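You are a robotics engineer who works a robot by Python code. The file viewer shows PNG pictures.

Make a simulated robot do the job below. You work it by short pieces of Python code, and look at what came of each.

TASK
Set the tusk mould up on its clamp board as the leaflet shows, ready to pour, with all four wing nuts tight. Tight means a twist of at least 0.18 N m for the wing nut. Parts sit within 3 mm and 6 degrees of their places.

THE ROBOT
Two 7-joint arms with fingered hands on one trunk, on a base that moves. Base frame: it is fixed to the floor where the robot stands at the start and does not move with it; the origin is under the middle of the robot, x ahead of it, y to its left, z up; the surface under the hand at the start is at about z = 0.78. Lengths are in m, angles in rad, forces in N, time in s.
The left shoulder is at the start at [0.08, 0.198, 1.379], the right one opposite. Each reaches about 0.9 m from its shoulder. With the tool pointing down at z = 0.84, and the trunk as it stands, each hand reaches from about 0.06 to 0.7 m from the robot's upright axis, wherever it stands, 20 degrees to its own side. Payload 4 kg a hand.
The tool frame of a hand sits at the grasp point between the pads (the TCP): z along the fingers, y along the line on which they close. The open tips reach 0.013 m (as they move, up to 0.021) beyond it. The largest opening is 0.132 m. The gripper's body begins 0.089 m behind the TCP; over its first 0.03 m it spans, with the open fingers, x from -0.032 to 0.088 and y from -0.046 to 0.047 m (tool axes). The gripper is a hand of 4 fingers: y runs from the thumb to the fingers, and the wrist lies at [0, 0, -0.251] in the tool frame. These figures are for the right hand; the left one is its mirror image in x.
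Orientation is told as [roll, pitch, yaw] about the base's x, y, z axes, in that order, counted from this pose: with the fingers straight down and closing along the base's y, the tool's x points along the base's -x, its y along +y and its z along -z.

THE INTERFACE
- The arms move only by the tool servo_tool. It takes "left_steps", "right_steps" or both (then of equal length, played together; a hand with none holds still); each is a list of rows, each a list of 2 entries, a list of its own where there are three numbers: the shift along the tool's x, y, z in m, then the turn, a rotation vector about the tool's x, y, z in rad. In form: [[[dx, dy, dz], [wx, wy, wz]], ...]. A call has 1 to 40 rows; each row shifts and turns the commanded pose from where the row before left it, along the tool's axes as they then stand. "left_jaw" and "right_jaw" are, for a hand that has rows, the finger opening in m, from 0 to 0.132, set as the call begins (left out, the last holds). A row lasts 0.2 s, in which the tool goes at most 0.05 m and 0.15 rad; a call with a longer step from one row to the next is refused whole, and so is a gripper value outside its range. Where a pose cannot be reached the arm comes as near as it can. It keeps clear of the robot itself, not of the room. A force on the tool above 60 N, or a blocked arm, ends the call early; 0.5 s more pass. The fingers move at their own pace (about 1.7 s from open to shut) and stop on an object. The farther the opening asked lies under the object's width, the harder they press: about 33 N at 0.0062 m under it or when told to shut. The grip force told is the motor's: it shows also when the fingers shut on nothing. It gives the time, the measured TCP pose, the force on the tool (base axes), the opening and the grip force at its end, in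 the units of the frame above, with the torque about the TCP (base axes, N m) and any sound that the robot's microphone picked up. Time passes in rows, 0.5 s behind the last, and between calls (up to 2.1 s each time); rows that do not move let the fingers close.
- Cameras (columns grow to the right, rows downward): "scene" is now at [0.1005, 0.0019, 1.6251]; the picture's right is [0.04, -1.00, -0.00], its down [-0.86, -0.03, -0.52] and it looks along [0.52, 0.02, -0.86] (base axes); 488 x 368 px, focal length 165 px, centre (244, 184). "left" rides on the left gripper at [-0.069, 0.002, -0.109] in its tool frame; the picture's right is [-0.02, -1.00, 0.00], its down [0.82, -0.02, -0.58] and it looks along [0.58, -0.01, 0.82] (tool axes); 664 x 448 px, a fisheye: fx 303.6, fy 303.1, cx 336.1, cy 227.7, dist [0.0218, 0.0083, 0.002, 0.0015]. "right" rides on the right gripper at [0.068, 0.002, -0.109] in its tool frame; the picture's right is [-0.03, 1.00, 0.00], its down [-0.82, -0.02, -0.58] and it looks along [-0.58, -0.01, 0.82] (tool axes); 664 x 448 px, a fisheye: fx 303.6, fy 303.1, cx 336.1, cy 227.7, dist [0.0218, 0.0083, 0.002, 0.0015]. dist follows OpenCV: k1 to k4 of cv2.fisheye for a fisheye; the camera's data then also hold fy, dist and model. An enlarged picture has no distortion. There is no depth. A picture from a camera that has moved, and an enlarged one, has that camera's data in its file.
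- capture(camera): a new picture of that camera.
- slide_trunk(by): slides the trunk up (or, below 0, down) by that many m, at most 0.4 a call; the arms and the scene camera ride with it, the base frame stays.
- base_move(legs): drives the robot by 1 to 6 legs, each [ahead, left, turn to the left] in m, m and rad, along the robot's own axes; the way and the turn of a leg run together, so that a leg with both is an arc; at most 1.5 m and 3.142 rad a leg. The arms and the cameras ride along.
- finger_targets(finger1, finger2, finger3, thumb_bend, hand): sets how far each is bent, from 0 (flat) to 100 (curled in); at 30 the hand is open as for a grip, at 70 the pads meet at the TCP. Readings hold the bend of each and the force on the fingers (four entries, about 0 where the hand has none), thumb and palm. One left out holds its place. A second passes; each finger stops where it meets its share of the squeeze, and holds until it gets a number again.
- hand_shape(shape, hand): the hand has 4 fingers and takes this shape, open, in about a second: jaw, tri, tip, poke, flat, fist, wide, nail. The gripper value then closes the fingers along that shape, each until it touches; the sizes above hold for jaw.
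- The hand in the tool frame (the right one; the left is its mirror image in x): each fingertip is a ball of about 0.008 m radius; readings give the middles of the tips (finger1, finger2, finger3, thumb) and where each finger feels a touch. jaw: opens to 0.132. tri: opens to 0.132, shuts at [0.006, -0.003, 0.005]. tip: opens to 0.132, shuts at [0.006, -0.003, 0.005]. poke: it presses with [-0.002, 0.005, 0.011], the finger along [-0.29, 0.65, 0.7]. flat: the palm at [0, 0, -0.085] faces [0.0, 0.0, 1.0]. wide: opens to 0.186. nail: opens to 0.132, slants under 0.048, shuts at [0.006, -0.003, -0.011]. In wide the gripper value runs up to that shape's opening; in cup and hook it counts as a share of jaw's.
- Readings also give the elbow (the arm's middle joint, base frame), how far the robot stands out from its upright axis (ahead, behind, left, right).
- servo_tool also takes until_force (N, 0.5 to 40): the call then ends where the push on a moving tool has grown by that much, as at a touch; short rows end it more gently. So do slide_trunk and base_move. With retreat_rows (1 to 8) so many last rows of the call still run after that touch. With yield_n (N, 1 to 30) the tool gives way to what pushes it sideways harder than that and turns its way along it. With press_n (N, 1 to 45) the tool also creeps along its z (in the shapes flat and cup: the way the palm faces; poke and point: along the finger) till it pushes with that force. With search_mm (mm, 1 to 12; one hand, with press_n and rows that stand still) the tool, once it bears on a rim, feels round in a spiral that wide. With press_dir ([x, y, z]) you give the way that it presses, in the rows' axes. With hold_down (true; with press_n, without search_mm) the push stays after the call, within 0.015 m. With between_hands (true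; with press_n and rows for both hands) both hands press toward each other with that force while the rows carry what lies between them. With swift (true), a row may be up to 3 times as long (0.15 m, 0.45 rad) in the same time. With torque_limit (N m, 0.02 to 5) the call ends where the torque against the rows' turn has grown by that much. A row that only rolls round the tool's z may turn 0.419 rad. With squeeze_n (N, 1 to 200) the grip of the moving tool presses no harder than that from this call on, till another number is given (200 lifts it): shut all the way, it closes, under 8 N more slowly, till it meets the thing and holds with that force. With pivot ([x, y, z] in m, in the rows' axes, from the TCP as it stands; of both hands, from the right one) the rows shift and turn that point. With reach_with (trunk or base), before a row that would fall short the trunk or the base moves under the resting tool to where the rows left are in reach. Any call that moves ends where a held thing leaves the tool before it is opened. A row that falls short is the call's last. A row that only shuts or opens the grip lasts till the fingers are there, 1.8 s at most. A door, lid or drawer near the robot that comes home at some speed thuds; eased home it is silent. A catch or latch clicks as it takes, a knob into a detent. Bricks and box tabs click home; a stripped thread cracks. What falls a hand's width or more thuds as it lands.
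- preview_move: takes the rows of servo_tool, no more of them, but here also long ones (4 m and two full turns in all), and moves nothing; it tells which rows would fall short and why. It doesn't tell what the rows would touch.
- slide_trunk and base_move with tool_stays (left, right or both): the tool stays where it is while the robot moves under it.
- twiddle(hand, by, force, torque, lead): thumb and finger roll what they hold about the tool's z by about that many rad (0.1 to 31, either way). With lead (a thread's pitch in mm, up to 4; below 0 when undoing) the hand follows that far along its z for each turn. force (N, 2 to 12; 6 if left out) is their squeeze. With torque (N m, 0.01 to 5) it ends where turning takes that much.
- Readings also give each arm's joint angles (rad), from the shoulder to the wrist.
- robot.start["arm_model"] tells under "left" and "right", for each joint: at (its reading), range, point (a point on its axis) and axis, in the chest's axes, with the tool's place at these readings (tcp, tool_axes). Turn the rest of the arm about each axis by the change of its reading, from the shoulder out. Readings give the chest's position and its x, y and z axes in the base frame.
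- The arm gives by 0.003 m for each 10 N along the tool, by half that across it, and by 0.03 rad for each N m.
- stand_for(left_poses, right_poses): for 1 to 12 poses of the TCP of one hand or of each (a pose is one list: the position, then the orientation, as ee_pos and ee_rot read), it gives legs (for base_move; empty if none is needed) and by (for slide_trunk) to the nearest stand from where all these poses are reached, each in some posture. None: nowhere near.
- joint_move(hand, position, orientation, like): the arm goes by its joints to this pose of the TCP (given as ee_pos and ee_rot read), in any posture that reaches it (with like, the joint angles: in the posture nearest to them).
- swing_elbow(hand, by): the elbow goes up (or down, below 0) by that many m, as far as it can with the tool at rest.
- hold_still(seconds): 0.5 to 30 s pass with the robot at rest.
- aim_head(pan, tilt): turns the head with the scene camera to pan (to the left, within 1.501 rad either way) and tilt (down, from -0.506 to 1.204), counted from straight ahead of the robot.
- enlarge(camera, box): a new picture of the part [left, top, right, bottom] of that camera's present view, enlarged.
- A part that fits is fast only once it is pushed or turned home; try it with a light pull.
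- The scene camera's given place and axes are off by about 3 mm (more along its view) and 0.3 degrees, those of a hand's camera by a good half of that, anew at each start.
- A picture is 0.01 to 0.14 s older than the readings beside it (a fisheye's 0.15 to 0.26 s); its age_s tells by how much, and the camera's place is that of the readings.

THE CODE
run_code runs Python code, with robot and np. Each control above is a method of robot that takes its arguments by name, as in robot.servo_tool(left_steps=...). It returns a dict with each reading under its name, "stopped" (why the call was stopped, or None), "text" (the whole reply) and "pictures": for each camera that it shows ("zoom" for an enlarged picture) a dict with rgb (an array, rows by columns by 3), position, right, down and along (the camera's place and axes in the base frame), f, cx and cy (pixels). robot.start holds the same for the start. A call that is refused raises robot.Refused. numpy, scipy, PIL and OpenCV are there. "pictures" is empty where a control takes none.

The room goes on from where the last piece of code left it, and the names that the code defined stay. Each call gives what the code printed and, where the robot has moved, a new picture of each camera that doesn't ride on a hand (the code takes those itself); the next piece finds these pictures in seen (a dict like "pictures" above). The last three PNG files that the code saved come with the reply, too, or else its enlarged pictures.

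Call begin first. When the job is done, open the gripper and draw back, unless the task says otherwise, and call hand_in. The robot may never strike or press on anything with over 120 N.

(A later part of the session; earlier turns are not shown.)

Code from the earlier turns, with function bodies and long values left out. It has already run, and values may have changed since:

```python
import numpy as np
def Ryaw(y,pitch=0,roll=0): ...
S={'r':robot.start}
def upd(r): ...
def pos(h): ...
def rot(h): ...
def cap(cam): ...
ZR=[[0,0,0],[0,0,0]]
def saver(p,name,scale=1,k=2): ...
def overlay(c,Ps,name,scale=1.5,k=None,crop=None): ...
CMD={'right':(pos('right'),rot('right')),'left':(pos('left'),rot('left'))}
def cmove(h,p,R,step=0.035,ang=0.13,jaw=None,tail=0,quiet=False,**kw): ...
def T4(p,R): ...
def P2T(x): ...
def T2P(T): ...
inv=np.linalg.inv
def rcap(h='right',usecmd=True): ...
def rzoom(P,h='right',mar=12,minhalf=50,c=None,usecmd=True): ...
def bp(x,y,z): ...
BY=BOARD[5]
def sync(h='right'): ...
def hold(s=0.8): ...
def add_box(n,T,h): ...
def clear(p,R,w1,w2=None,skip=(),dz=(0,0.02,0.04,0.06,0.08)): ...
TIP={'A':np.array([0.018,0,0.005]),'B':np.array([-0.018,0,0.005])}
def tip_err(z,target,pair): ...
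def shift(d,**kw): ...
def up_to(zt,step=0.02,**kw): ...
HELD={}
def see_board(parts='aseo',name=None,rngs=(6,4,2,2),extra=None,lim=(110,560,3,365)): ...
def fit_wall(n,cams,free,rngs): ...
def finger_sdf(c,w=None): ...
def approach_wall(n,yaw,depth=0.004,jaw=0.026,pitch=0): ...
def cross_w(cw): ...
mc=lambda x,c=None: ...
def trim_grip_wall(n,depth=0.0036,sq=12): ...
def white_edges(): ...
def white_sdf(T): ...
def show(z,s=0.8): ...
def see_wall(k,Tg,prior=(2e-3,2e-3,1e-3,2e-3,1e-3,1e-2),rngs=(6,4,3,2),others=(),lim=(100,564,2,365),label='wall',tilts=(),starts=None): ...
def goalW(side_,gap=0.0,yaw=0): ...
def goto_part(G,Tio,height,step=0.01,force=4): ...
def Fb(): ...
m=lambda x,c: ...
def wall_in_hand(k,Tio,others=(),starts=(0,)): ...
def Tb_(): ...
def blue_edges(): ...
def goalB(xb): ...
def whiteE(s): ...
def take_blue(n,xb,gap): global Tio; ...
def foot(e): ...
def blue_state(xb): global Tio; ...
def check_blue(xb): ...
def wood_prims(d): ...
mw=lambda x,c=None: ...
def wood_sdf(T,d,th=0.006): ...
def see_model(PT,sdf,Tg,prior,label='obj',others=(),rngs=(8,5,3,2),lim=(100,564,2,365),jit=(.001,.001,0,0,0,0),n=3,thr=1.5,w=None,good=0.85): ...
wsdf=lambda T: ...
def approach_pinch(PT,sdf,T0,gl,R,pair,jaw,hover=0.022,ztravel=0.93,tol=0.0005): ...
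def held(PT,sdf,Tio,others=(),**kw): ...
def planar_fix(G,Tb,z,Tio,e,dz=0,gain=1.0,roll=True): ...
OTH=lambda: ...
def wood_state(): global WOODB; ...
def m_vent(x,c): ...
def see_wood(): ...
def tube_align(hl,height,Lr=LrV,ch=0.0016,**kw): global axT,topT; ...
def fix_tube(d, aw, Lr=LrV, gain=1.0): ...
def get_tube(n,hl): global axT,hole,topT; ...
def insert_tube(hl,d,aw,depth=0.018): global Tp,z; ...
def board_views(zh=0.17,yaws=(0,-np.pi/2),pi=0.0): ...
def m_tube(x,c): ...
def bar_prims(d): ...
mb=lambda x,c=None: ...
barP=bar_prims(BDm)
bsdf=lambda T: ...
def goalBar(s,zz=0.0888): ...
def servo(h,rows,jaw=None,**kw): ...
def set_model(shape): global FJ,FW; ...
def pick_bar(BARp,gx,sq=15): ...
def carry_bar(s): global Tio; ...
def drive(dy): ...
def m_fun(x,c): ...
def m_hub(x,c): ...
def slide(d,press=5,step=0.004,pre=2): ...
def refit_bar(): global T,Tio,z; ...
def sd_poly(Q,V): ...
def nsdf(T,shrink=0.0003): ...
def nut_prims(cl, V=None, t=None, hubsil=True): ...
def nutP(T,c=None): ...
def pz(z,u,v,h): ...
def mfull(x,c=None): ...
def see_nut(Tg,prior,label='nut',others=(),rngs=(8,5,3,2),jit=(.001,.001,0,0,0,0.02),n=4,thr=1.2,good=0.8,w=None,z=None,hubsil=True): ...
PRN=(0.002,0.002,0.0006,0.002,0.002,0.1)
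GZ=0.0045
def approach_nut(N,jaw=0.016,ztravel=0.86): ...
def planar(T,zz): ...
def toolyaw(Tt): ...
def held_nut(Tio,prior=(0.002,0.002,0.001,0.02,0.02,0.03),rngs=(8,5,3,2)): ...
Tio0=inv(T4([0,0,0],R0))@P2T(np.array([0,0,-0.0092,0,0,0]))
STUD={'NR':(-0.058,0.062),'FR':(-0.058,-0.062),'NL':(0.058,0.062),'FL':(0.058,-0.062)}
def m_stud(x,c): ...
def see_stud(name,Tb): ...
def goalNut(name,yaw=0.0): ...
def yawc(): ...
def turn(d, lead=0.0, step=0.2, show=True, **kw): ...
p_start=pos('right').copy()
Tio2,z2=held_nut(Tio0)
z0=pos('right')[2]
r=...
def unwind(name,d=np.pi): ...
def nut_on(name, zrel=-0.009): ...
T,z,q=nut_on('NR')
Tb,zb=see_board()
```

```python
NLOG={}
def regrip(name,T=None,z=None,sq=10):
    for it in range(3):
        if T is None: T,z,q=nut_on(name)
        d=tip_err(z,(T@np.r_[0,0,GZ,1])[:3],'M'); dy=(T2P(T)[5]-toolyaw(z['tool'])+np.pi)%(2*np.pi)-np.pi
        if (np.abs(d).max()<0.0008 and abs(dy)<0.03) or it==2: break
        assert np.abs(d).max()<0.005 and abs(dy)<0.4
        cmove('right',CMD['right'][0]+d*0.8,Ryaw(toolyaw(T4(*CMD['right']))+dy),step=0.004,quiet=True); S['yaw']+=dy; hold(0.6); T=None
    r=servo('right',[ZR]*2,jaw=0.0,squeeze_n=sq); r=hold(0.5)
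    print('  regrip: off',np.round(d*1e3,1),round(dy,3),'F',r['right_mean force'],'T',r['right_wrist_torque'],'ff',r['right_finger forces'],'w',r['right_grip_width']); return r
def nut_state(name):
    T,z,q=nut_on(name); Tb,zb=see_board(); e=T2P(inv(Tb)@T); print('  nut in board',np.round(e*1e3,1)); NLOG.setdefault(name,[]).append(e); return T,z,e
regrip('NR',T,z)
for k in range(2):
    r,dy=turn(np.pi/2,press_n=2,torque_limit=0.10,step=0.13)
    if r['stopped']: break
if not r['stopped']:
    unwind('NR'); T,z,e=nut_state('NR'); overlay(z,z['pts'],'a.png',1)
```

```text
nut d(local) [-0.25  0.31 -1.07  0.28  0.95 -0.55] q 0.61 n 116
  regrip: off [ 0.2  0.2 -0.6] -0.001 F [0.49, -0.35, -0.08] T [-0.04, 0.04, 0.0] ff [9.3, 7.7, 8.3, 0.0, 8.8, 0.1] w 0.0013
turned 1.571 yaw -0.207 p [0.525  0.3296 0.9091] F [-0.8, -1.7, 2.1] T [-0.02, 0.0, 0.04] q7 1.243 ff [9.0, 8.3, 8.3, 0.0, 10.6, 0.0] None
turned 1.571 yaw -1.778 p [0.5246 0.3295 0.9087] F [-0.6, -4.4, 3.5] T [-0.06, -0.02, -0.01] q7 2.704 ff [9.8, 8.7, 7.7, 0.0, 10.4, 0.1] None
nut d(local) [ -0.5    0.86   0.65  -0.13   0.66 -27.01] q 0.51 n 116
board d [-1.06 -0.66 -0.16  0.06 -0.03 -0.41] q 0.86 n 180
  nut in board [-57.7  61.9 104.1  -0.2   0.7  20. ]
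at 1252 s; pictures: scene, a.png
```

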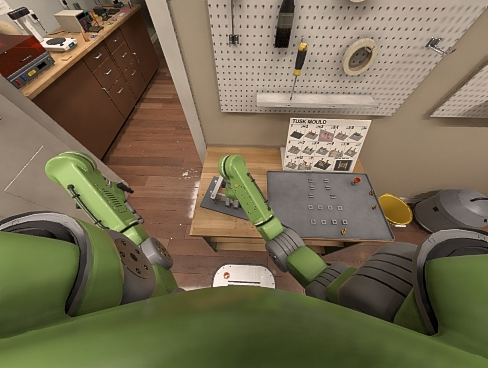

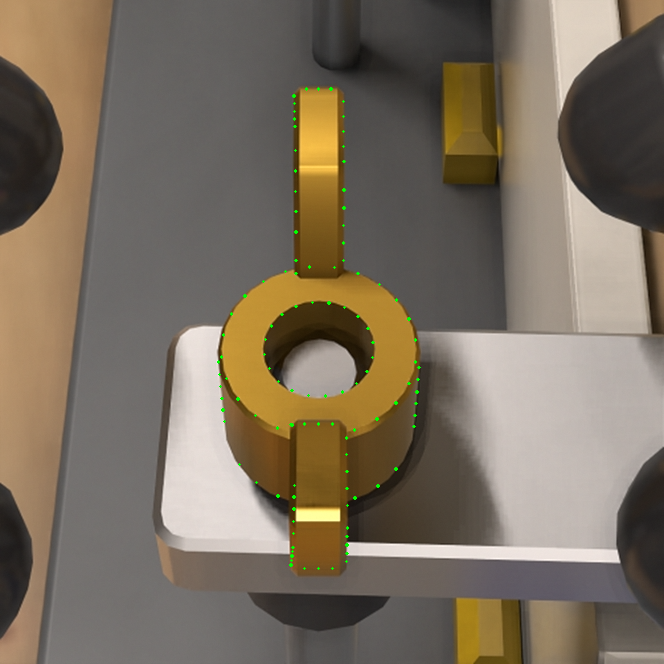

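```python
YEND=-1.75
def stroke(name,T,z,step,lim=0.10,parts=2):
    regrip(name,T,z); S['yaw']=toolyaw(T4(pos('right'),rot('right'))); S['yaw']+=2*np.pi*(S['yaw']<-0.5)
    d=(S['yaw']-YEND)/parts
    for k in range(parts):
        r,dy=turn(d,press_n=1.5,torque_limit=lim,step=step)
        if r['stopped'] or r['right_wrist_torque'][2]>lim+0.02: return r,True
    return r,False
for s_ in range(6):
    r,stopd=stroke('NR',T,z,0.13 if e[2]>0.1025 else 0.06,parts=2 if e[2]>0.1025 else 4)
    if stopd: break
    unwind('NR'); T,z,e=nut_state('NR')
overlay(z,z['pts'],'a.png',1)
r=hold(0.8); print(r['right_mean force'],r['right_wrist_torque'],r['right_finger forces'])
```

```text
nut d(local) [ 0.41  0.59 -0.83  0.51  1.22 -0.46] q 0.62 n 116
  regrip: off [-0.1  0.5 -0.3] -0.0 F [-0.94, 0.29, -0.1] T [-0.02, -0.01, 0.0] ff [8.8, 8.8, 8.5, 0.0, 8.2, 0.0] w 0.0014
turned 1.551 yaw -0.208 p [0.5245 0.3302 0.9094] F [0.4, 1.0, 1.7] T [-0.02, 0.04, 0.03] q7 1.244 ff [8.8, 9.6, 8.8, 0.1, 9.2, 0.0] None
turned 1.539 yaw -1.747 p [0.5247 0.3298 0.909 ] F [1.2, -1.0, 2.2] T [0.03, -0.03, 0.04] q7 2.67 ff [8.8, 9.9, 8.9, 0.1, 8.8, 0.1] None
nut d(local) [ 0.05  0.24  0.75 -0.27  0.9  14.27] q 0.6 n 116
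board d [-0.31 -0.42 -0.1  -0.03  0.02 -0.44] q 0.86 n 180
  nut in board [-57.5  62.  103.3  -0.2   0.9  85.7]
nut d(local) [-0.12 -0.24 -0.67  0.04  1.26  6.84] q 0.63 n 109
  regrip: off [-0.1 -0.5 -0.2] 0.007 F [0.84, 0.12, -0.2] T [-0.02, -0.04, -0.01] ff [8.6, 9.3, 9.8, 0.1, 9.0, 0.0] w 0.0001
turned 1.577 yaw -0.174 p [0.5251 0.3279 0.9085] F [1.7, -1.8, 2.1] T [-0.03, 0.01, 0.03] q7 1.21 ff [8.7, 9.9, 10.2, 0.0, 10.4, 0.0] None
turned 1.578 yaw -1.752 p [0.5245 0.3285 0.9082] F [-0.2, -5.8, 1.7] T [-0.03, 0.01, 0.05] q7 2.676 ff [8.9, 10.8, 9.5, 0.1, 9.2, 0.0] None
nut d(local) [ 0.92  0.55  0.74  0.38  0.85 14.89] q 0.61 n 116
board d [-0.55  0.6   0.07  0.06  0.   -0.32] q 0.85 n 176
  nut in board [-57.6  61.9 102.8   0.3   0.9  83. ]
nut d(local) [-0.16  0.73 -0.69  0.61  0.96 -1.12] q 0.66 n 116
  regrip: off [ 0.  -0.6 -0.2] -0.001 F [0.31, 0.2, 0.22] T [0.08, 0.02, 0.0] ff [7.9, 9.6, 8.8, 0.0, 8.8, 0.0] w 0.0003
turned 1.586 yaw -0.178 p [0.5254 0.3288 0.9085] F [2.7, -3.6, 2.1] T [-0.03, -0.04, 0.03] q7 1.215 ff [8.0, 9.7, 9.7, 0.0, 10.2, 0.0] None
turned 1.572 yaw -1.750 p [0.5245 0.3281 0.9075] F [-0.4, -5.5, 1.9] T [-0.07, 0.06, 0.02] q7 2.683 ff [8.5, 10.8, 9.3, 0.0, 9.4, 0.1] None
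nut d(local) [ -0.5    0.68  -0.4    0.35   0.91 -28.61] q 0.51 n 116
board d [-0.89 -0.64  0.45  0.06 -0.05 -0.21] q 0.85 n 180
  nut in board [-57.7  61.9 102.3   0.3   1.   40.5]
  regrip: off [-0.2 -0.5  0.1] -0.029 F [2.09, -0.09, 0.0] T [0.01, -0.03, -0.05] ff [8.0, 8.9, 10.5, 0.0, 8.6, 0.1] w 0.0002
turned 0.778 yaw 0.611 p [0.5257 0.3299 0.9073] F [1.9, -2.9, 1.0] T [0.0, -0.04, 0.03] q7 0.49 ff [7.9, 9.5, 10.8, 0.0, 10.5, 0.0] None
turned 0.785 yaw -0.174 p [0.5261 0.3294 0.9085] F [0.0, -6.0, 2.6] T [-0.09, -0.07, 0.01] q7 1.215 ff [7.3, 10.0, 11.9, 0.0, 11.0, 0.1] None
turned 0.788 yaw -0.962 p [0.5253 0.3279 0.9063] F [-0.7, -6.8, 2.1] T [-0.05, 0.02, 0.02] q7 1.951 ff [8.0, 9.5, 11.1, 0.1, 10.9, 0.0] None
turned 0.784 yaw -1.746 p [0.524  0.3285 0.9075] F [-3.6, -5.9, 0.7] T [-0.08, 0.04, 0.06] q7 2.688 ff [8.2, 9.6, 10.2, 0.1, 10.4, 0.1] None
nut d(local) [ 0.61  0.25 -0.37  0.07  0.88  7.83] q 0.61 n 116
board d [-0.29  0.1  -0.46  0.02 -0.01 -0.55] q 0.83 n 177
  nut in board [-57.5  62.  101.4   0.    0.9  80. ]
  regrip: off [-0.1 -0.7  0.1] 0.008 F [1.27, 0.57, -0.47] T [-0.03, 0.02, 0.01] ff [9.2, 8.5, 8.6, 0.0, 10.1, 0.1] w 0.0001
turned 0.785 yaw 0.609 p [0.5261 0.3299 0.9071] F [2.7, -3.4, 1.4] T [-0.01, 0.0, 0.0] q7 0.485 ff [9.4, 8.2, 9.0, 0.0, 12.0, 0.1] None
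turned 0.789 yaw -0.180 p [0.5255 0.3304 0.9078] F [2.2, -4.5, 0.8] T [-0.02, 0.01, 0.02] q7 1.213 ff [8.5, 7.8, 8.9, 0.1, 11.6, 0.0] None
turned 0.788 yaw -0.968 p [0.5268 0.3287 0.9072] F [0.6, -5.5, 2.3] T [-0.02, 0.0, 0.01] q7 1.951 ff [9.3, 8.4, 8.2, 0.1, 11.0, 0.0] None
turned 0.784 yaw -1.752 p [0.5246 0.3288 0.9065] F [-0.1, -5.2, 1.1] T [-0.03, -0.01, 0.02] q7 2.702 ff [9.7, 9.5, 8.0, 0.1, 10.1, 0.0] None
nut d(local) [ 0.64  0.38  0.26  0.86  1.   -6.29] q 0.62 n 116
board d [-0.35  0.09 -0.9  -0.02  0.01 -0.62] q 0.85 n 175
  nut in board [-57.4  62.  100.7   0.9   1.   63.3]
  regrip: off [ 0.  -0.5  0.8] -0.006 F [-2.35, 0.82, -0.29] T [-0.03, 0.01, 0.03] ff [9.7, 9.8, 8.6, 0.1, 8.8, 0.0] w 0.0001
turned 0.788 yaw 0.602 p [0.5253 0.3304 0.905 ] F [0.3, -0.2, 1.8] T [0.0, 0.01, 0.0] q7 0.496 ff [9.7, 9.6, 8.5, 0.1, 10.5, 0.1] None
turned 0.778 yaw -0.176 p [0.5262 0.3303 0.9049] F [4.3, 0.3, 1.6] T [0.0, 0.0, 0.03] q7 1.223 ff [9.9, 9.8, 8.4, 0.0, 10.3, 0.0] None
turned 0.784 yaw -0.960 p [0.526  0.3286 0.9055] F [4.5, -3.0, 2.6] T [-0.02, -0.04, 0.03] q7 1.963 ff [11.4, 10.4, 8.0, 0.0, 11.0, 0.0] None
turned 0.787 yaw -1.747 p [0.5267 0.3288 0.9046] F [3.2, -4.6, 0.9] T [-0.07, -0.02, 0.08] q7 2.712 ff [11.2, 9.8, 7.0, 0.0, 10.6, 0.0] None
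nut d(local) [ 0.21  1.11  1.19  0.32  0.71 -3.05] q 0.62 n 116
board d [-1.21  0.05  0.44  0.06 -0.05 -0.57] q 0.85 n 174
  nut in board [-57.6  61.9 100.4   0.3   0.8  67.8]
[0.09, 0.2, -0.03] [-0.01, 0.01, 0.02] [0.0, 0.0, 0.0, 0.1, 0.1, 0.1]
at 1357 s; pictures: scene, a.png
```

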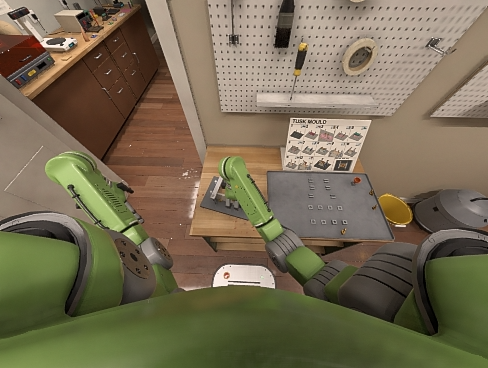

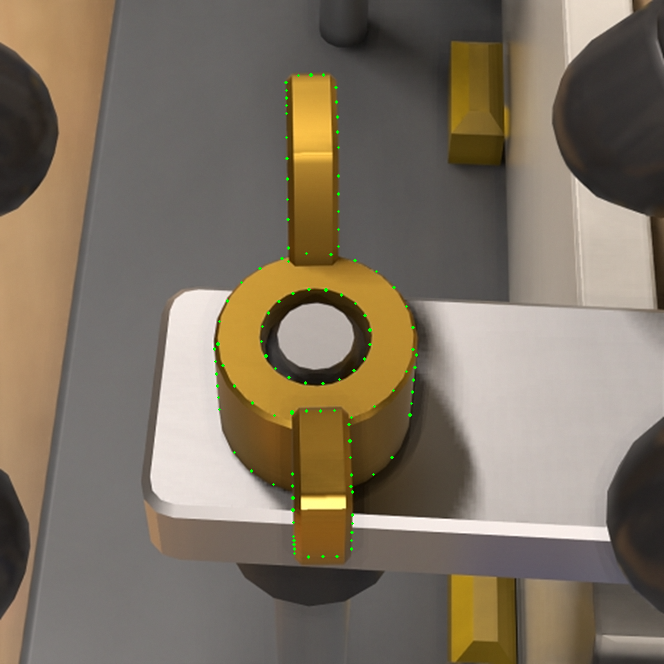

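```python
def tz(n=3):
    a=[]; f=[]
    for i in range(n): r=hold(0.5); a.append(r['right_wrist_torque']); f.append(r['right_mean force'])
    return np.mean(a,0),np.mean(f,0)
t0,f0=tz(4); print('free',t0,f0)
regrip('NR',T,z,sq=14); tot=0
for k in range(20):
    r,dy=turn(0.1,lead=0.00125,step=0.05,show=False); tot+=dy; t,f=tz(2); print('%.2f'%tot,np.round(t,3),np.round(f,1),S['r']['right_finger forces'],S['r']['right_grip_width'])
    if t[2]-t0[2]>0.12: break
```

```text
free [0.015  0.0075 0.0075] [-0.0025  0.0175  0.0875]
nut d(local) [-0.11  0.12 -0.08  0.84  1.1  -1.07] q 0.65 n 109
  regrip: off [ 0.4 -0.4  0.4] -0.001 F [0.48, 0.17, -0.06] T [-0.02, 0.01, -0.04] ff [13.9, 12.3, 13.7, 0.0, 13.2, 0.1] w 0.0
0.10 [0.005 0.005 0.04 ] [0.5 0.7 0. ] [13.6, 13.0, 13.0, 0.0, 13.7, 0.0] 0.0
0.20 [ 0.015 -0.01   0.075] [0.4 0.4 0.1] [13.7, 13.1, 12.7, 0.0, 14.4, 0.0] 0.0
0.30 [ 0.    -0.005  0.04 ] [-0.1  0.5 -0. ] [13.9, 13.3, 12.4, 0.0, 14.4, 0.1] 0.0
0.40 [ 0.04  -0.01   0.055] [0.3 0.3 0. ] [12.8, 13.5, 12.3, 0.0, 14.0, 0.0] 0.0
0.50 [ 0.015 -0.015  0.05 ] [ 0.3  0.6 -0.1] [12.9, 13.6, 12.3, 0.1, 14.1, 0.0] 0.0
0.60 [ 0.025 -0.07   0.085] [ 2.5  0.5 -0.1] [12.6, 13.4, 12.4, 0.0, 15.3, 0.0] 0.0
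0.70 [ 0.01  -0.045  0.11 ] [ 3.4  0.9 -0.1] [12.6, 13.6, 12.2, 0.1, 15.7, 0.0] 0.0
0.79 [ 0.005 -0.035  0.085] [3.4 0.9 0.2] [12.2, 13.7, 11.7, 0.0, 15.4, 0.0] 0.0
0.89 [ 0.03 -0.01  0.16] [4.  1.2 0.2] [12.3, 14.2, 11.5, 0.0, 15.9, 0.1] 0.0
at 1378 s; pictures: scene, 2543_zoom.png
```

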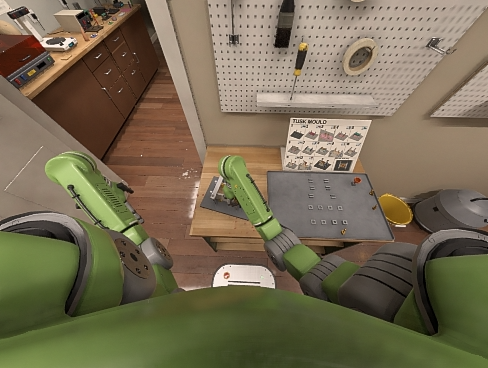

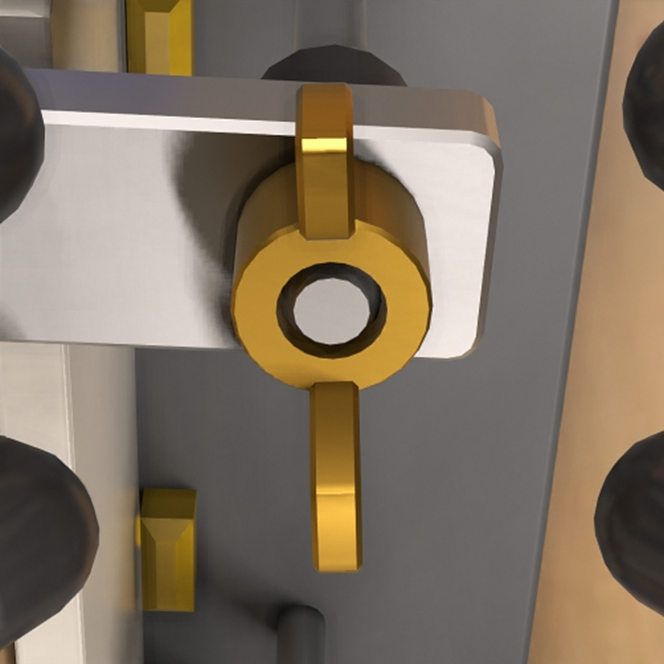

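```python
t,f=tz(5); print(t,f)
def let_go():
    servo('right',[ZR],jaw=0.03); hold(0.5); sync(); up_to(0.95,step=0.012)
let_go(); NYAW={'NR':toolyaw(T4(*CMD['right']))}
p=bp(-0.058,0.02,0.15); cmove('right',p,Ryaw(BY-np.pi/2),jaw=0.09,quiet=True); hold(0.8)
Tb,z=see_board(); T,z,q=see_model(barP,bsdf,Tb@goalBar(-1),(0.002,0.002,0.001,0.01,0.02,0.02)); overlay(z,z['pts'],'a.png',1); saver(rcap(),'b.png',1.5)
```

```text
[ 0.01  -0.038  0.144] [4.082 1.534 0.046]
board d [-0.37 -0.71 -0.28  0.08  0.03 -0.16] q 0.93 n 190
obj d(local) [  2.25  -0.02   0.06   1.19  26.03 -12.53] q 0.43 n 98
at 1387 s; pictures: scene, a.png, b.png
```

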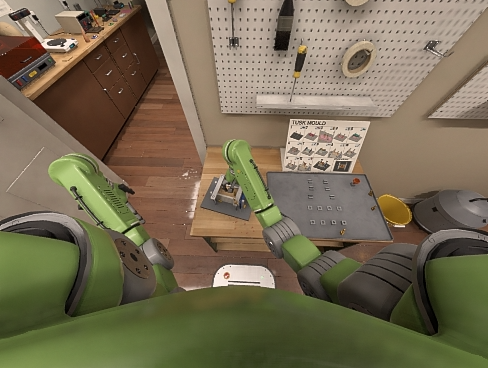

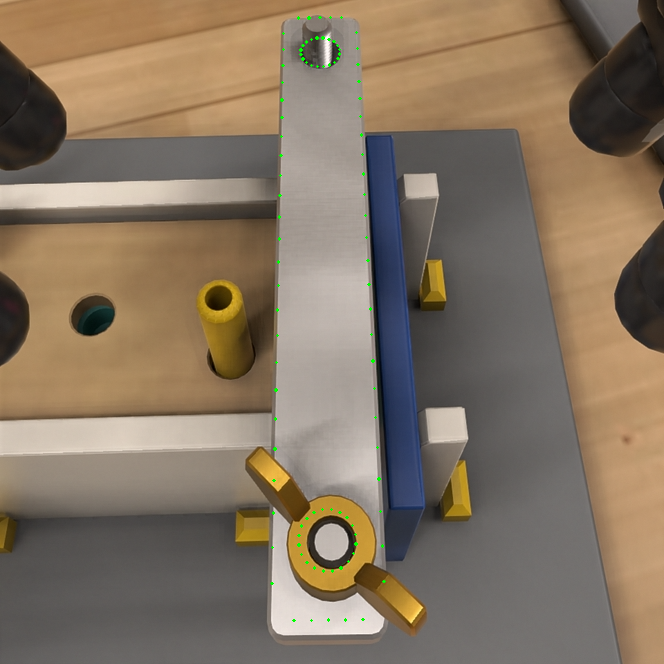

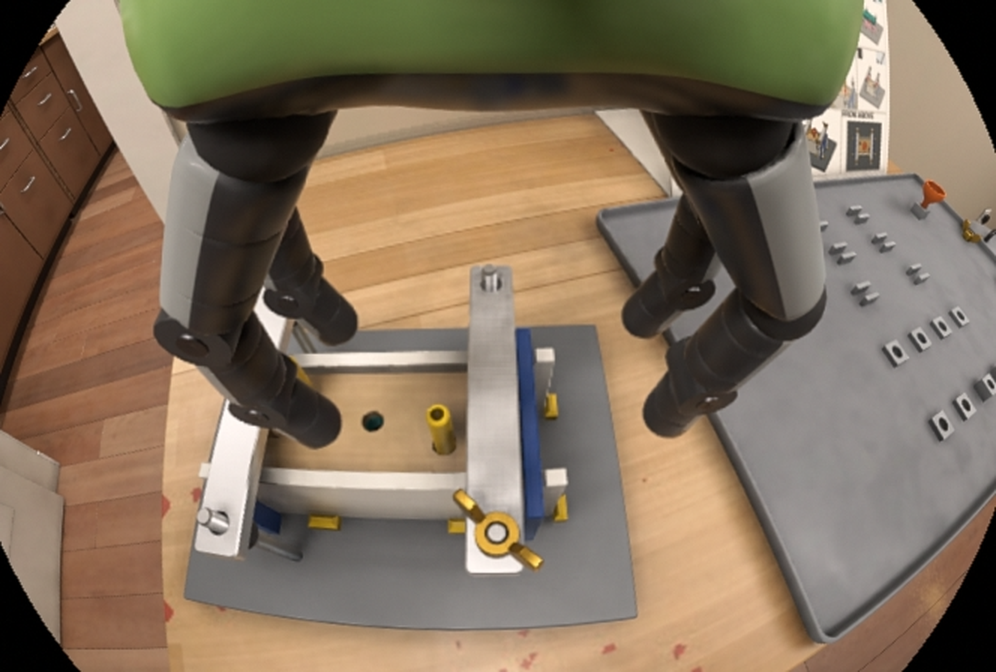

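```python
k_=~((np.abs(np.abs(barP[0][:,0])-0.062)<0.007)&(np.abs(barP[0][:,1])<0.007)); barO=(barP[0][k_],barP[1][k_])
T,z,q=see_model(barO,bsdf,Tb@goalBar(-1),(0.002,0.002,0.001,0.01,0.02,0.02),rngs=(6,4,2,2))
cmove('right',[0.43,-0.203,0.95],Ryaw(0.6),jaw=0.07,quiet=True)
cmove('right',[0.425,-0.205,0.85],Ryaw(0.6),step=0.02,quiet=True); hold(0.8)
c=rcap(); saver(c,'b.png',1.5); z1=rzoom(np.array([[0.427,-0.204,0.795]]),minhalf=70); saver(z1,'a.png')
```

```text
obj d(local) [  0.21   0.04  -0.01   0.58  -2.48 -14.42] q 0.67 n 58
at 1394 s; pictures: scene, b.png, a.png
```

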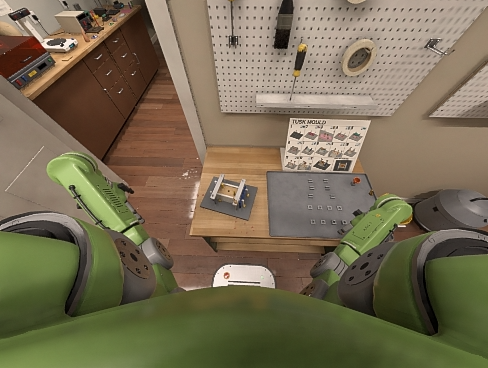

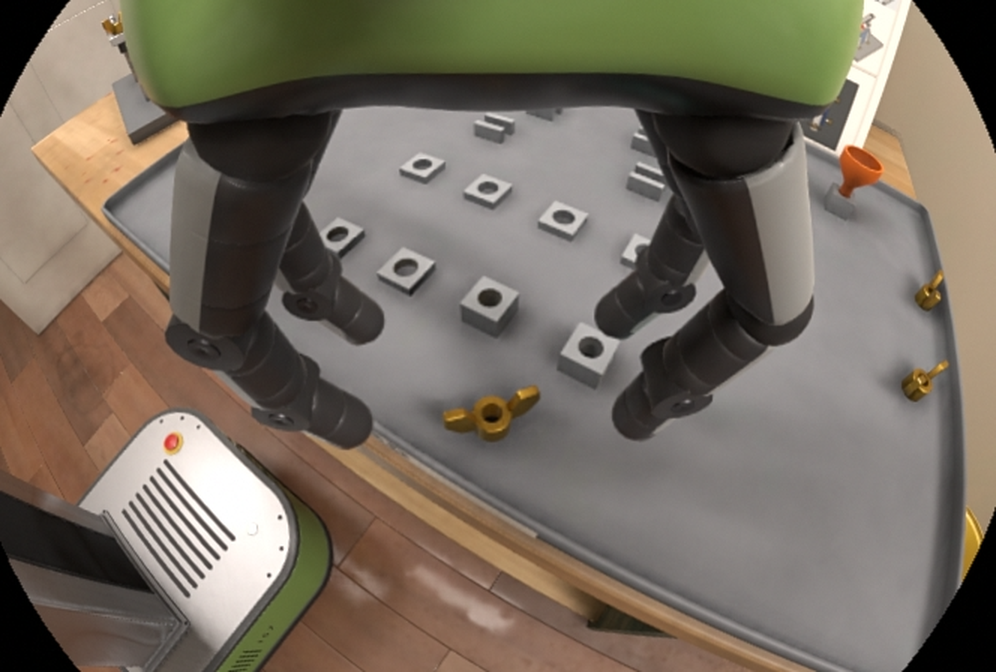

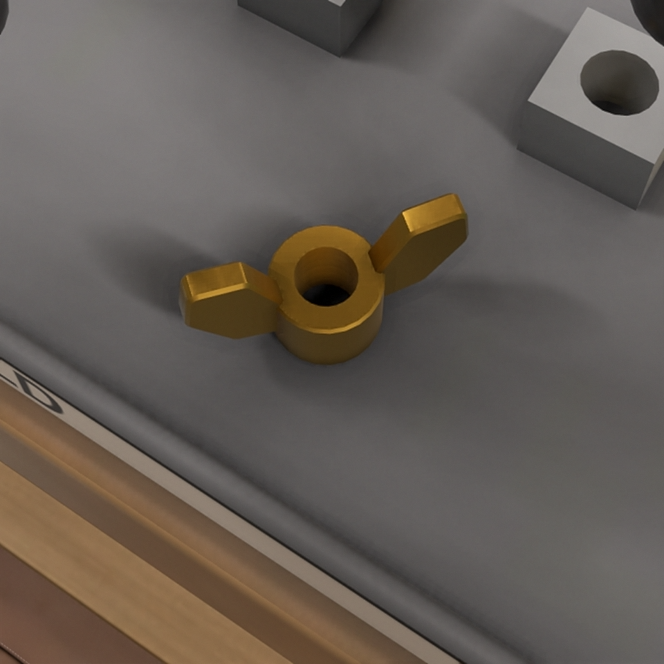

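```python
def guess_nut(z1,h,a,b,near=0.0):
    h0=pz(z1,*h,0.7957); A=pz(z1,*a,0.805); B=pz(z1,*b,0.805); y=np.arctan2(*(A-B)[1::-1]); y=(y-near+np.pi/2)%np.pi-np.pi/2+near
    T,z,q=see_nut(P2T(np.r_[h0,0,0,y]),PRN,rngs=(12,8,5,3,2)); N=T2P(T); N[2:5]=[0.7957,0,0]; print(N); return N
NC=guess_nut(z1,(326,276),(457,197),(186,277))
hc=pz(z1,619,83,0.798); print(hc, pz(z1,100,415,0.793), pz(z1,400,610,0.793))
add_box('trayh1',T4([hc[0],hc[1],0.791],np.eye(3)),[.01,.01,.007]); add_box('trayh2',T4([hc[0],hc[1]+0.05,0.791],np.eye(3)),[.01,.01,.007])
xr=pz(z1,100,415,0.793)[0]; add_box('trayrimN',T4([xr,-0.15,0.788],np.eye(3)),[.004,.3,.005])
R=Ryaw(NC[5]); print(clear(NC[:3]+[0,0,GZ]-R@TIP['M'],R,0.016))
```

```text
nut d(local) [-0.17 -0.01  0.3   0.84  0.19 10.12] q 0.62 n 112
[ 0.4306 -0.2009  0.7957  0.      0.     -0.6777]
[ 0.4788 -0.2213  0.798 ] [ 0.3998 -0.1862  0.793 ] [ 0.4003 -0.2308  0.793 ]
(np.float64(-0.3), 'trayrimN', 'A2')
at 1394 s; pictures: 2601_zoom.png
```

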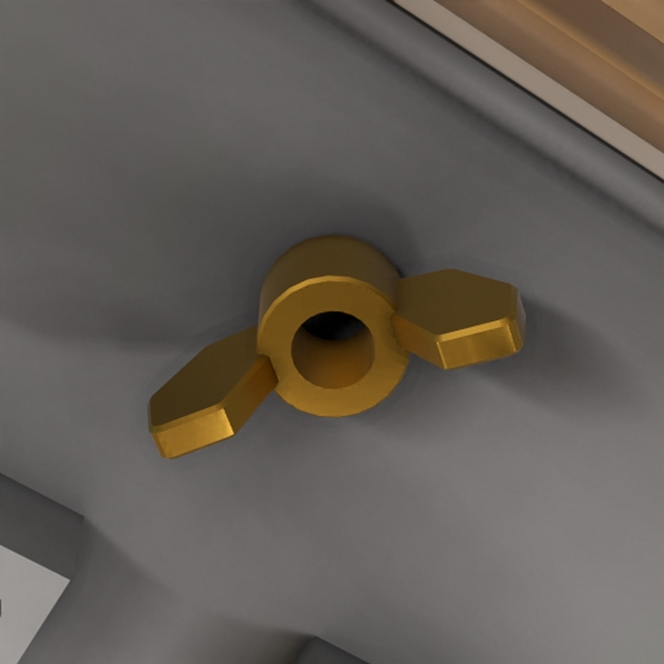

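```python
def pick_nut(N,jaw=0.014):
    T,z=approach_nut(N,jaw=jaw); i0=overlay(z,z['pts'],None,1); Ti=inv(z['tool'])@T
    r=hold(0.5); print('before closing F',r['right_mean force'])
    r=servo('right',[ZR]*3,jaw=0.0,squeeze_n=10); r=hold(0.6); print(r['right_mean force'],r['right_finger forces'],r['right_grip_width'])
    shift([0,0,0.010],step=0.002,quiet=True); r=hold(0.6); print(r['right_mean force'],r['right_finger forces'])
    Tio,z=held_nut(Tio0); i0.save('a.png'); overlay(z,z['pts'],'b.png',1); return Tio
Tio=pick_nut(NC,jaw=0.011)
```

```text
nut d(local) [-0.93  0.1   0.15 -0.8   0.02  2.91] q 0.59 n 90
  left [ -0.62  -1.34 -20.3 ] yaw 0.004
nut d(local) [ 0.96 -0.83 -0.52  0.5  -0.01 -0.49] q 0.59 n 109
  left [-1.11  0.92 -0.26] yaw -0.006
nut d(local) [-1.21 -0.42 -0.26 -0.22  0.87 -0.52] q 0.64 n 106
  left [-0.68  0.11 -1.17] yaw 0.002
  >> ["stopped in row 1 (right hand): the force on the tool changed by as much as was asked; the commanded pose now lies on the row's line, as far along as the tool got"]
!! off by [ 0.002  -0.0001  0.0014] stopped in row 1 (right hand): the force on the tool changed by as much as was asked; the commanded pose now lies on the row's line, as far along as the tool got []
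Traceback (most recent call last):
  File "code165", line 7, in <module>
    Tio=pick_nut(NC,jaw=0.011)
  File "code165", line 2, in pick_nut
    T,z=approach_nut(N,jaw=jaw); i0=overlay(z,z['pts'],None,1); Ti=inv(z['tool'])@T
        ~~~~~~~~~~~~^^^^^^^^^^^
  File "code150", line 21, in approach_nut
    if r['stopped']: raise Exception('touched')
                     ^^^^^^^^^^^^^^^^^^^^^^^^^^
Exception: touched
at 1404 s; pictures: scene, 2607_zoom.png, 2611_zoom.png, 2615_zoom.png
```

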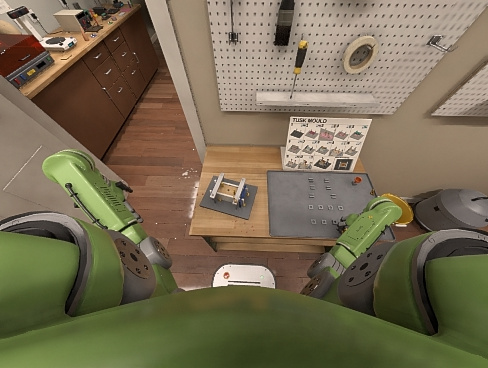

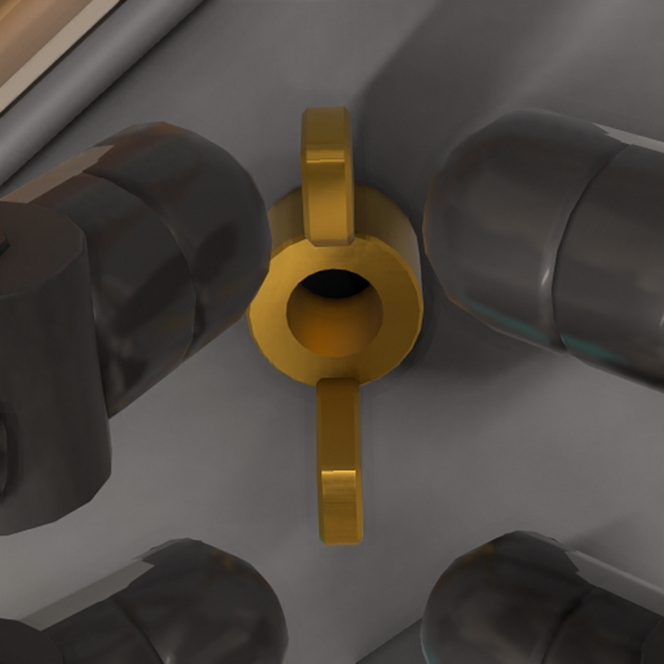

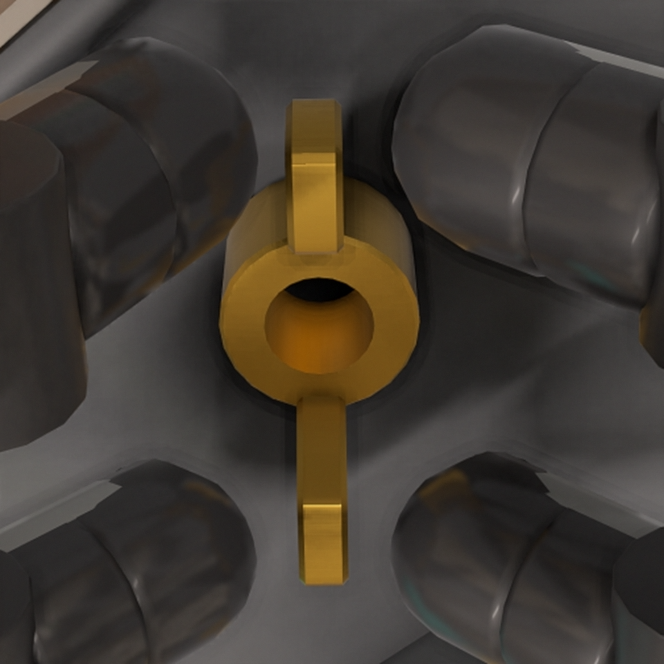

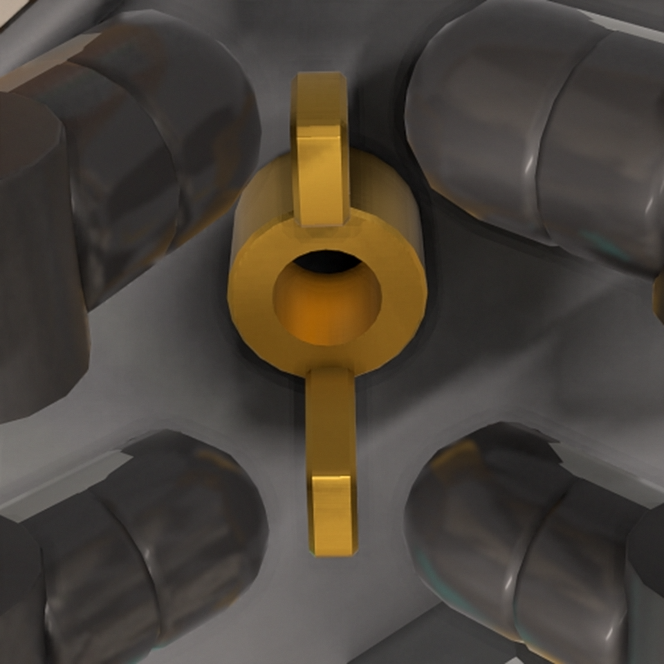

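```python
r=hold(0.8); sync(); print(r['right_mean force'],r['right_wrist_torque'],r['right_finger forces'],r.get('right_touch'))
T,z,q=see_nut(P2T(NC),PRN,rngs=(12,8,5,3,2)); d=tip_err(z,(T@np.r_[0,0,GZ,1])[:3],'M'); print(d*1e3, z['tool'][:3,:3].T@d*1e3); overlay(z,z['pts'],'a.png',1); saver(rcap(),'b.png',1.5)
```

```text
[0.74, -0.12, 0.41] [0.01, 0.01, 0.0] [0.1, 0.0, 0.0, 0.0, 0.0, 0.1] None
nut d(local) [ 1.85  1.24 -0.19 -0.35  0.19  0.58] q 0.2 n 107
[ 3.0365 -0.0499 -1.9472] [-2.3975  1.8718  1.9398]
at 1404 s; pictures: scene, a.png, b.png
```

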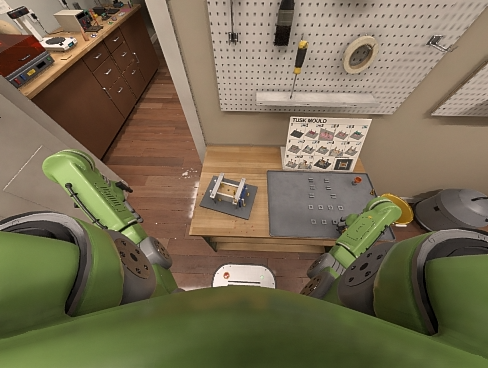

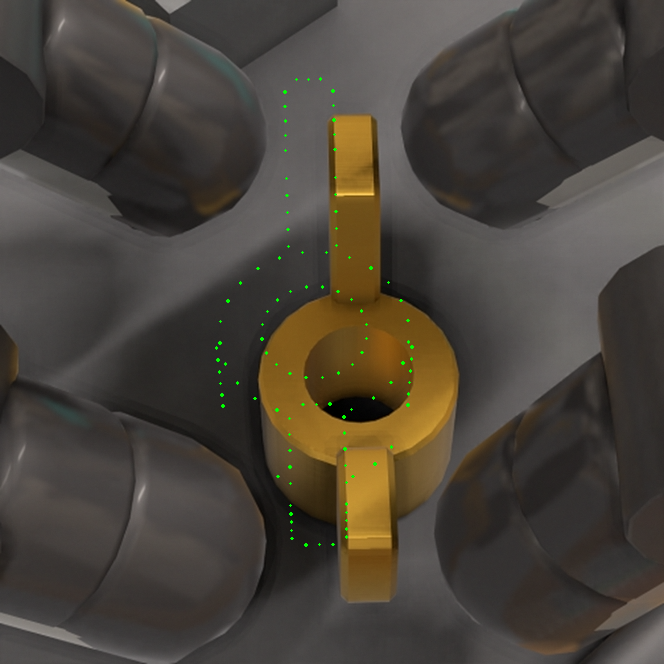

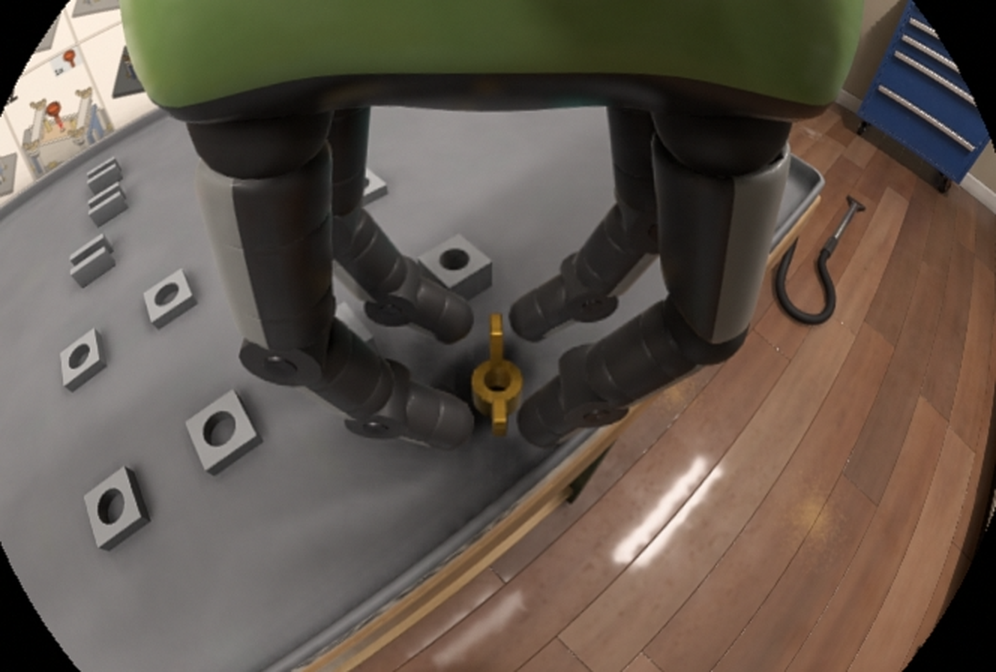

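```python
def nut_near_hand(dx=0,dy=0,dz=0):
    Tt=rcap()['tool']; g=T2P(Tt@Tio0@T4([dx,dy,dz],np.eye(3))); g[3:5]=0
    T,z,q=see_nut(P2T(g),(0.003,0.003,0.002,0.002,0.002,0.1),rngs=(14,8,5,3,2),jit=(.001,.001,.001,0,0,0.02),n=10,good=0.58)
    d=tip_err(z,(T@np.r_[0,0,GZ,1])[:3],'M'); print('world',d*1e3,'tool',z['tool'][:3,:3].T@d*1e3); return T,z,d
T,z,d=nut_near_hand(0,-0.0015,-0.001); overlay(z,z['pts'],'a.png',1)
```

```text
nut d(local) [-1.64 -0.12 -0.98  0.1   0.62  0.32] q 0.63 n 113
world [-2.2995 -0.2398 -1.6804] tool [ 1.6379 -1.6256  1.6863]
at 1404 s; pictures: a.png
```

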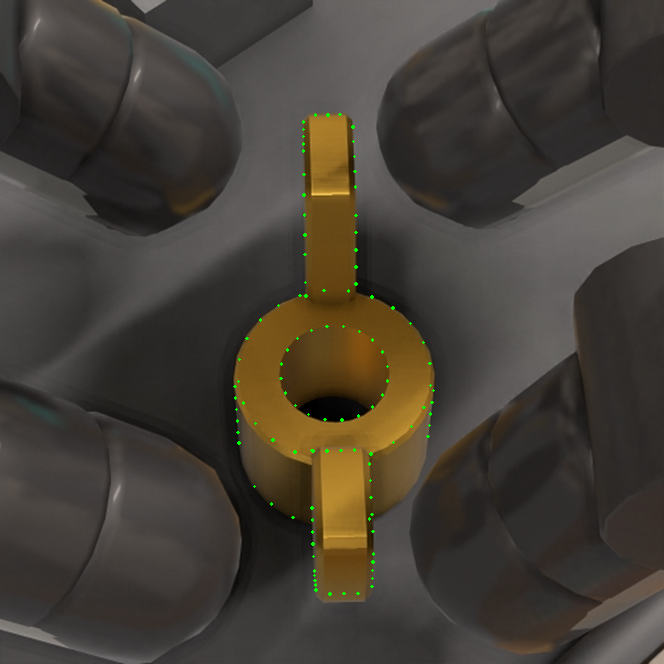

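```python
servo('right',[ZR]*2,jaw=0.0035,squeeze_n=4); hold(0.5); servo('right',[ZR]*2,jaw=0.007); hold(0.5)
T,z,d=nut_near_hand(-0.0016,0,-0.001)
for it in range(3):
    d[2]=min(d[2]+0.0004,0.002) if d[2]<0 else d[2]
    if np.abs(d).max()<0.0006: break
    r=shift(d*0.85,quiet=True,until_force=3); r=hold(0.6); print(r['right_mean force']); T,z,d=nut_near_hand()
overlay(z,z['pts'],'a.png',1)
```

```text
nut d(local) [-1.15 -0.15 -0.45 -0.3  -0.28 -1.58] q 0.69 n 103
world [-2.2477  1.6099 -1.1525] tool [ 2.7588 -0.1519  1.1567]
[0.09, -0.13, 0.35]
nut d(local) [-2.5  -0.23 -1.39  0.48  0.34 -2.85] q 0.62 n 109
world [-2.101   1.3889 -1.0861] tool [ 2.5057 -0.2328  1.0908]
[-0.07, 0.32, 0.59]
nut d(local) [ -2.81  -0.19  -0.54  -0.78  -0.06 -16.12] q 0.32 n 111
world [-2.3219  1.6165 -0.2393] tool [ 2.8219 -0.1954  0.2449]
[2.67, -0.76, 1.21]
nut d(local) [-2.74 -0.13 -0.76  1.59  0.21 -0.5 ] q 0.39 n 102
world [-2.2249  1.6077 -0.4572] tool [ 2.7413 -0.1373  0.458 ]
at 1411 s; pictures: scene, a.png
```

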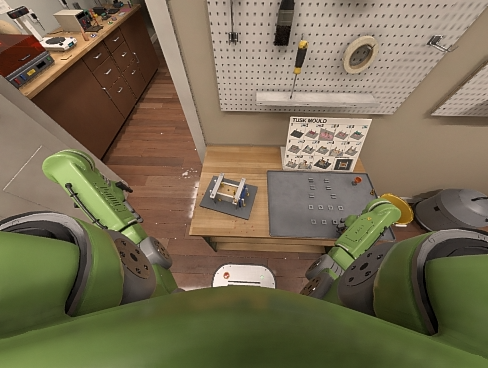

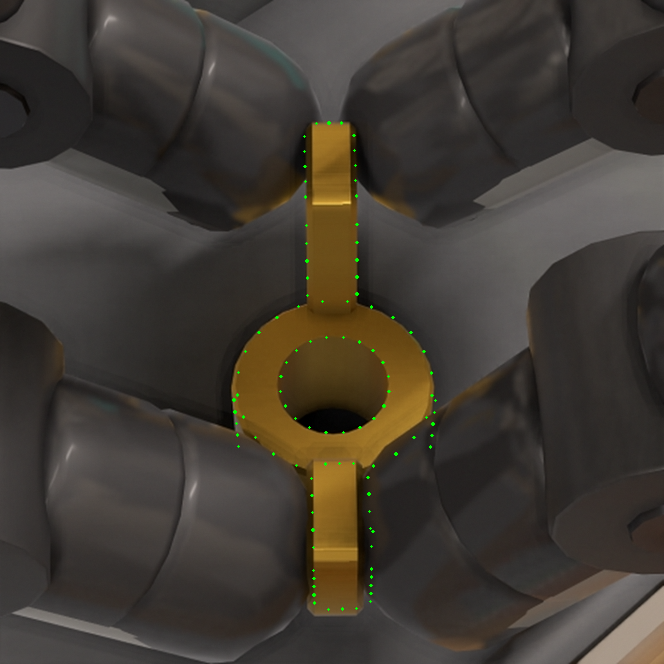

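```python
r=S['r']; print(r['right_grip_width'],r['right_finger forces'],r['right_fingertips'])
shift([0.008,0,0.0005],step=0.002,quiet=True); r=hold(0.5); print(r['right_mean force'])
r=servo('right',[ZR]*3,jaw=0.012); r=hold(0.6); print(r['right_grip_width'],r['right_mean force'])
T,z,d=nut_near_hand(-0.0025,0,0)
for it in range(3):
    if np.abs(d).max()<0.0006: break
    r=shift(d*0.85,quiet=True,until_force=3); r=hold(0.6); print(r['right_mean force']); T,z,d=nut_near_hand()
overlay(z,z['pts'],'a.png',1)
```

```text
0.0068 [1.2, 0.9, 0.8, 0.1, 4.2, 0.0] [[0.0184, 0.0088, 0.0047], [-0.0183, 0.008, 0.0035], [-0.0185, -0.0091, 0.0042], [0.0179, -0.0094, 0.0038]]
[0.13, -0.34, -0.26]
0.0124 [0.39, -0.01, 0.25]
nut d(local) [-0.97 -0.16 -1.05 -0.35 -0.53  6.42] q 0.62 n 114
world [-2.8072  2.054  -0.7428] tool [ 3.4734 -0.1625  0.7486]
[-0.27, -0.28, 0.26]
nut d(local) [ 0.31 -0.29  0.01  0.35  0.08  6.63] q 0.59 n 116
world [ 0.0506 -0.4223  0.3072] tool [-0.3038 -0.2977 -0.3072]
at 1416 s; pictures: scene, a.png
```

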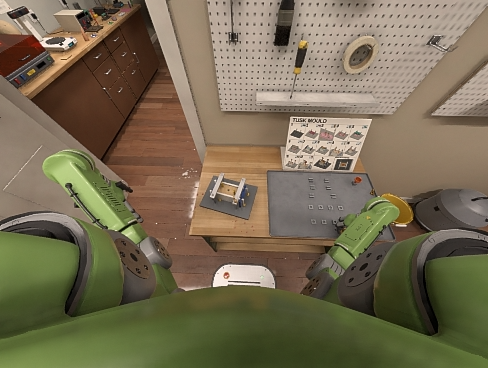

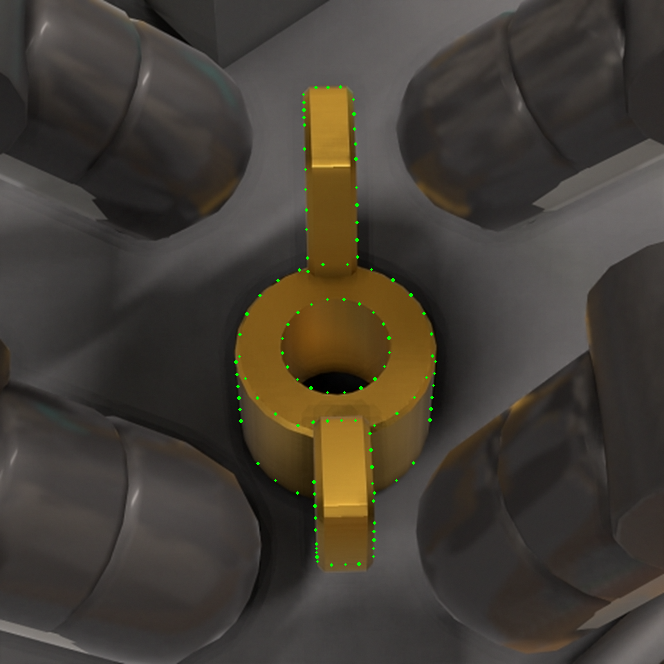

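```python
def close_lift():
    r=servo('right',[ZR]*3,jaw=0.0,squeeze_n=10); r=hold(0.6); print(r['right_mean force'],r['right_finger forces'],r['right_grip_width'])
    shift([0,0,0.012],step=0.002,quiet=True); r=hold(0.6); print(r['right_mean force'],r['right_finger forces'])
    Tio,z=held_nut(Tio0); overlay(z,z['pts'],'a.png',1); return Tio
Tio=close_lift(); up_to(0.95,step=0.015)
for n in ('FL','NL','FR'):
    s_=bp(*STUD[n],0.108); print(n,s_,robot.stand_for(right_poses=[[*map(float,s_),0,0,y] for y in (1.4,0,-1.7)]+[[float(s_[0]),float(s_[1]),0.95,0,0,1.4]])['text'])
```

```text
[0.41, 0.22, 0.02] [8.6, 8.2, 8.1, 0.0, 8.7, 0.1] 0.0016
[0.17, -0.27, 0.04] [8.6, 8.3, 8.1, 0.0, 8.7, 0.0]
  in hand [  0.1  -0.4  -8.3 -15.1 -10.6  -5.5] q 0.49
FL [0.6735 0.4112 0.9046] legs: [[0.0, 0.075, 0.0], [0.0, 0.0, 0.262]]
by: -0.1
NL [0.5533 0.4418 0.9046] legs: [[0.0, 0.075, 0.0]]
by: 0.0
FR [0.6449 0.2988 0.9046] legs: [[0.0, 0.0, 0.262]]
by: 0.0
at 1423 s; pictures: scene, a.png
```

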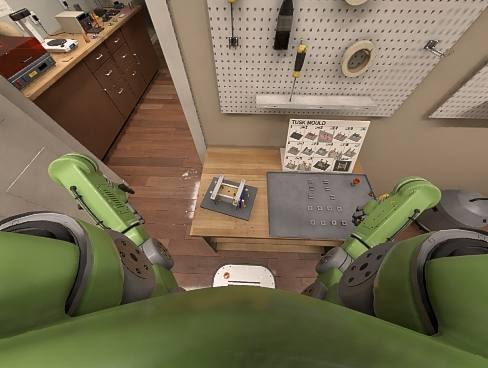

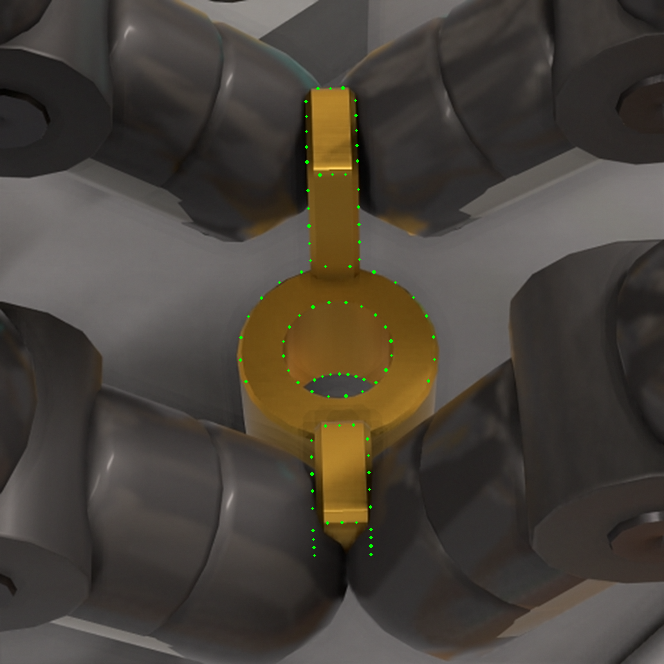

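```python
upd(robot.aim_head(pan=1.2,tilt=0.8)); s=cap('scene'); saver(s,'a.png',2,k=0); S['sL']=s
l=cap('left'); saver(l,'b.png',1.3)
upd(robot.aim_head(pan=0.04,tilt=1.026))
print(S['r']['stands out'],pos('left'))
```

```text
[0.414, 0.275, 0.532, 0.527] [0.4263 0.7231 1.011 ]
at 1426 s; pictures: scene, a.png, b.png
```

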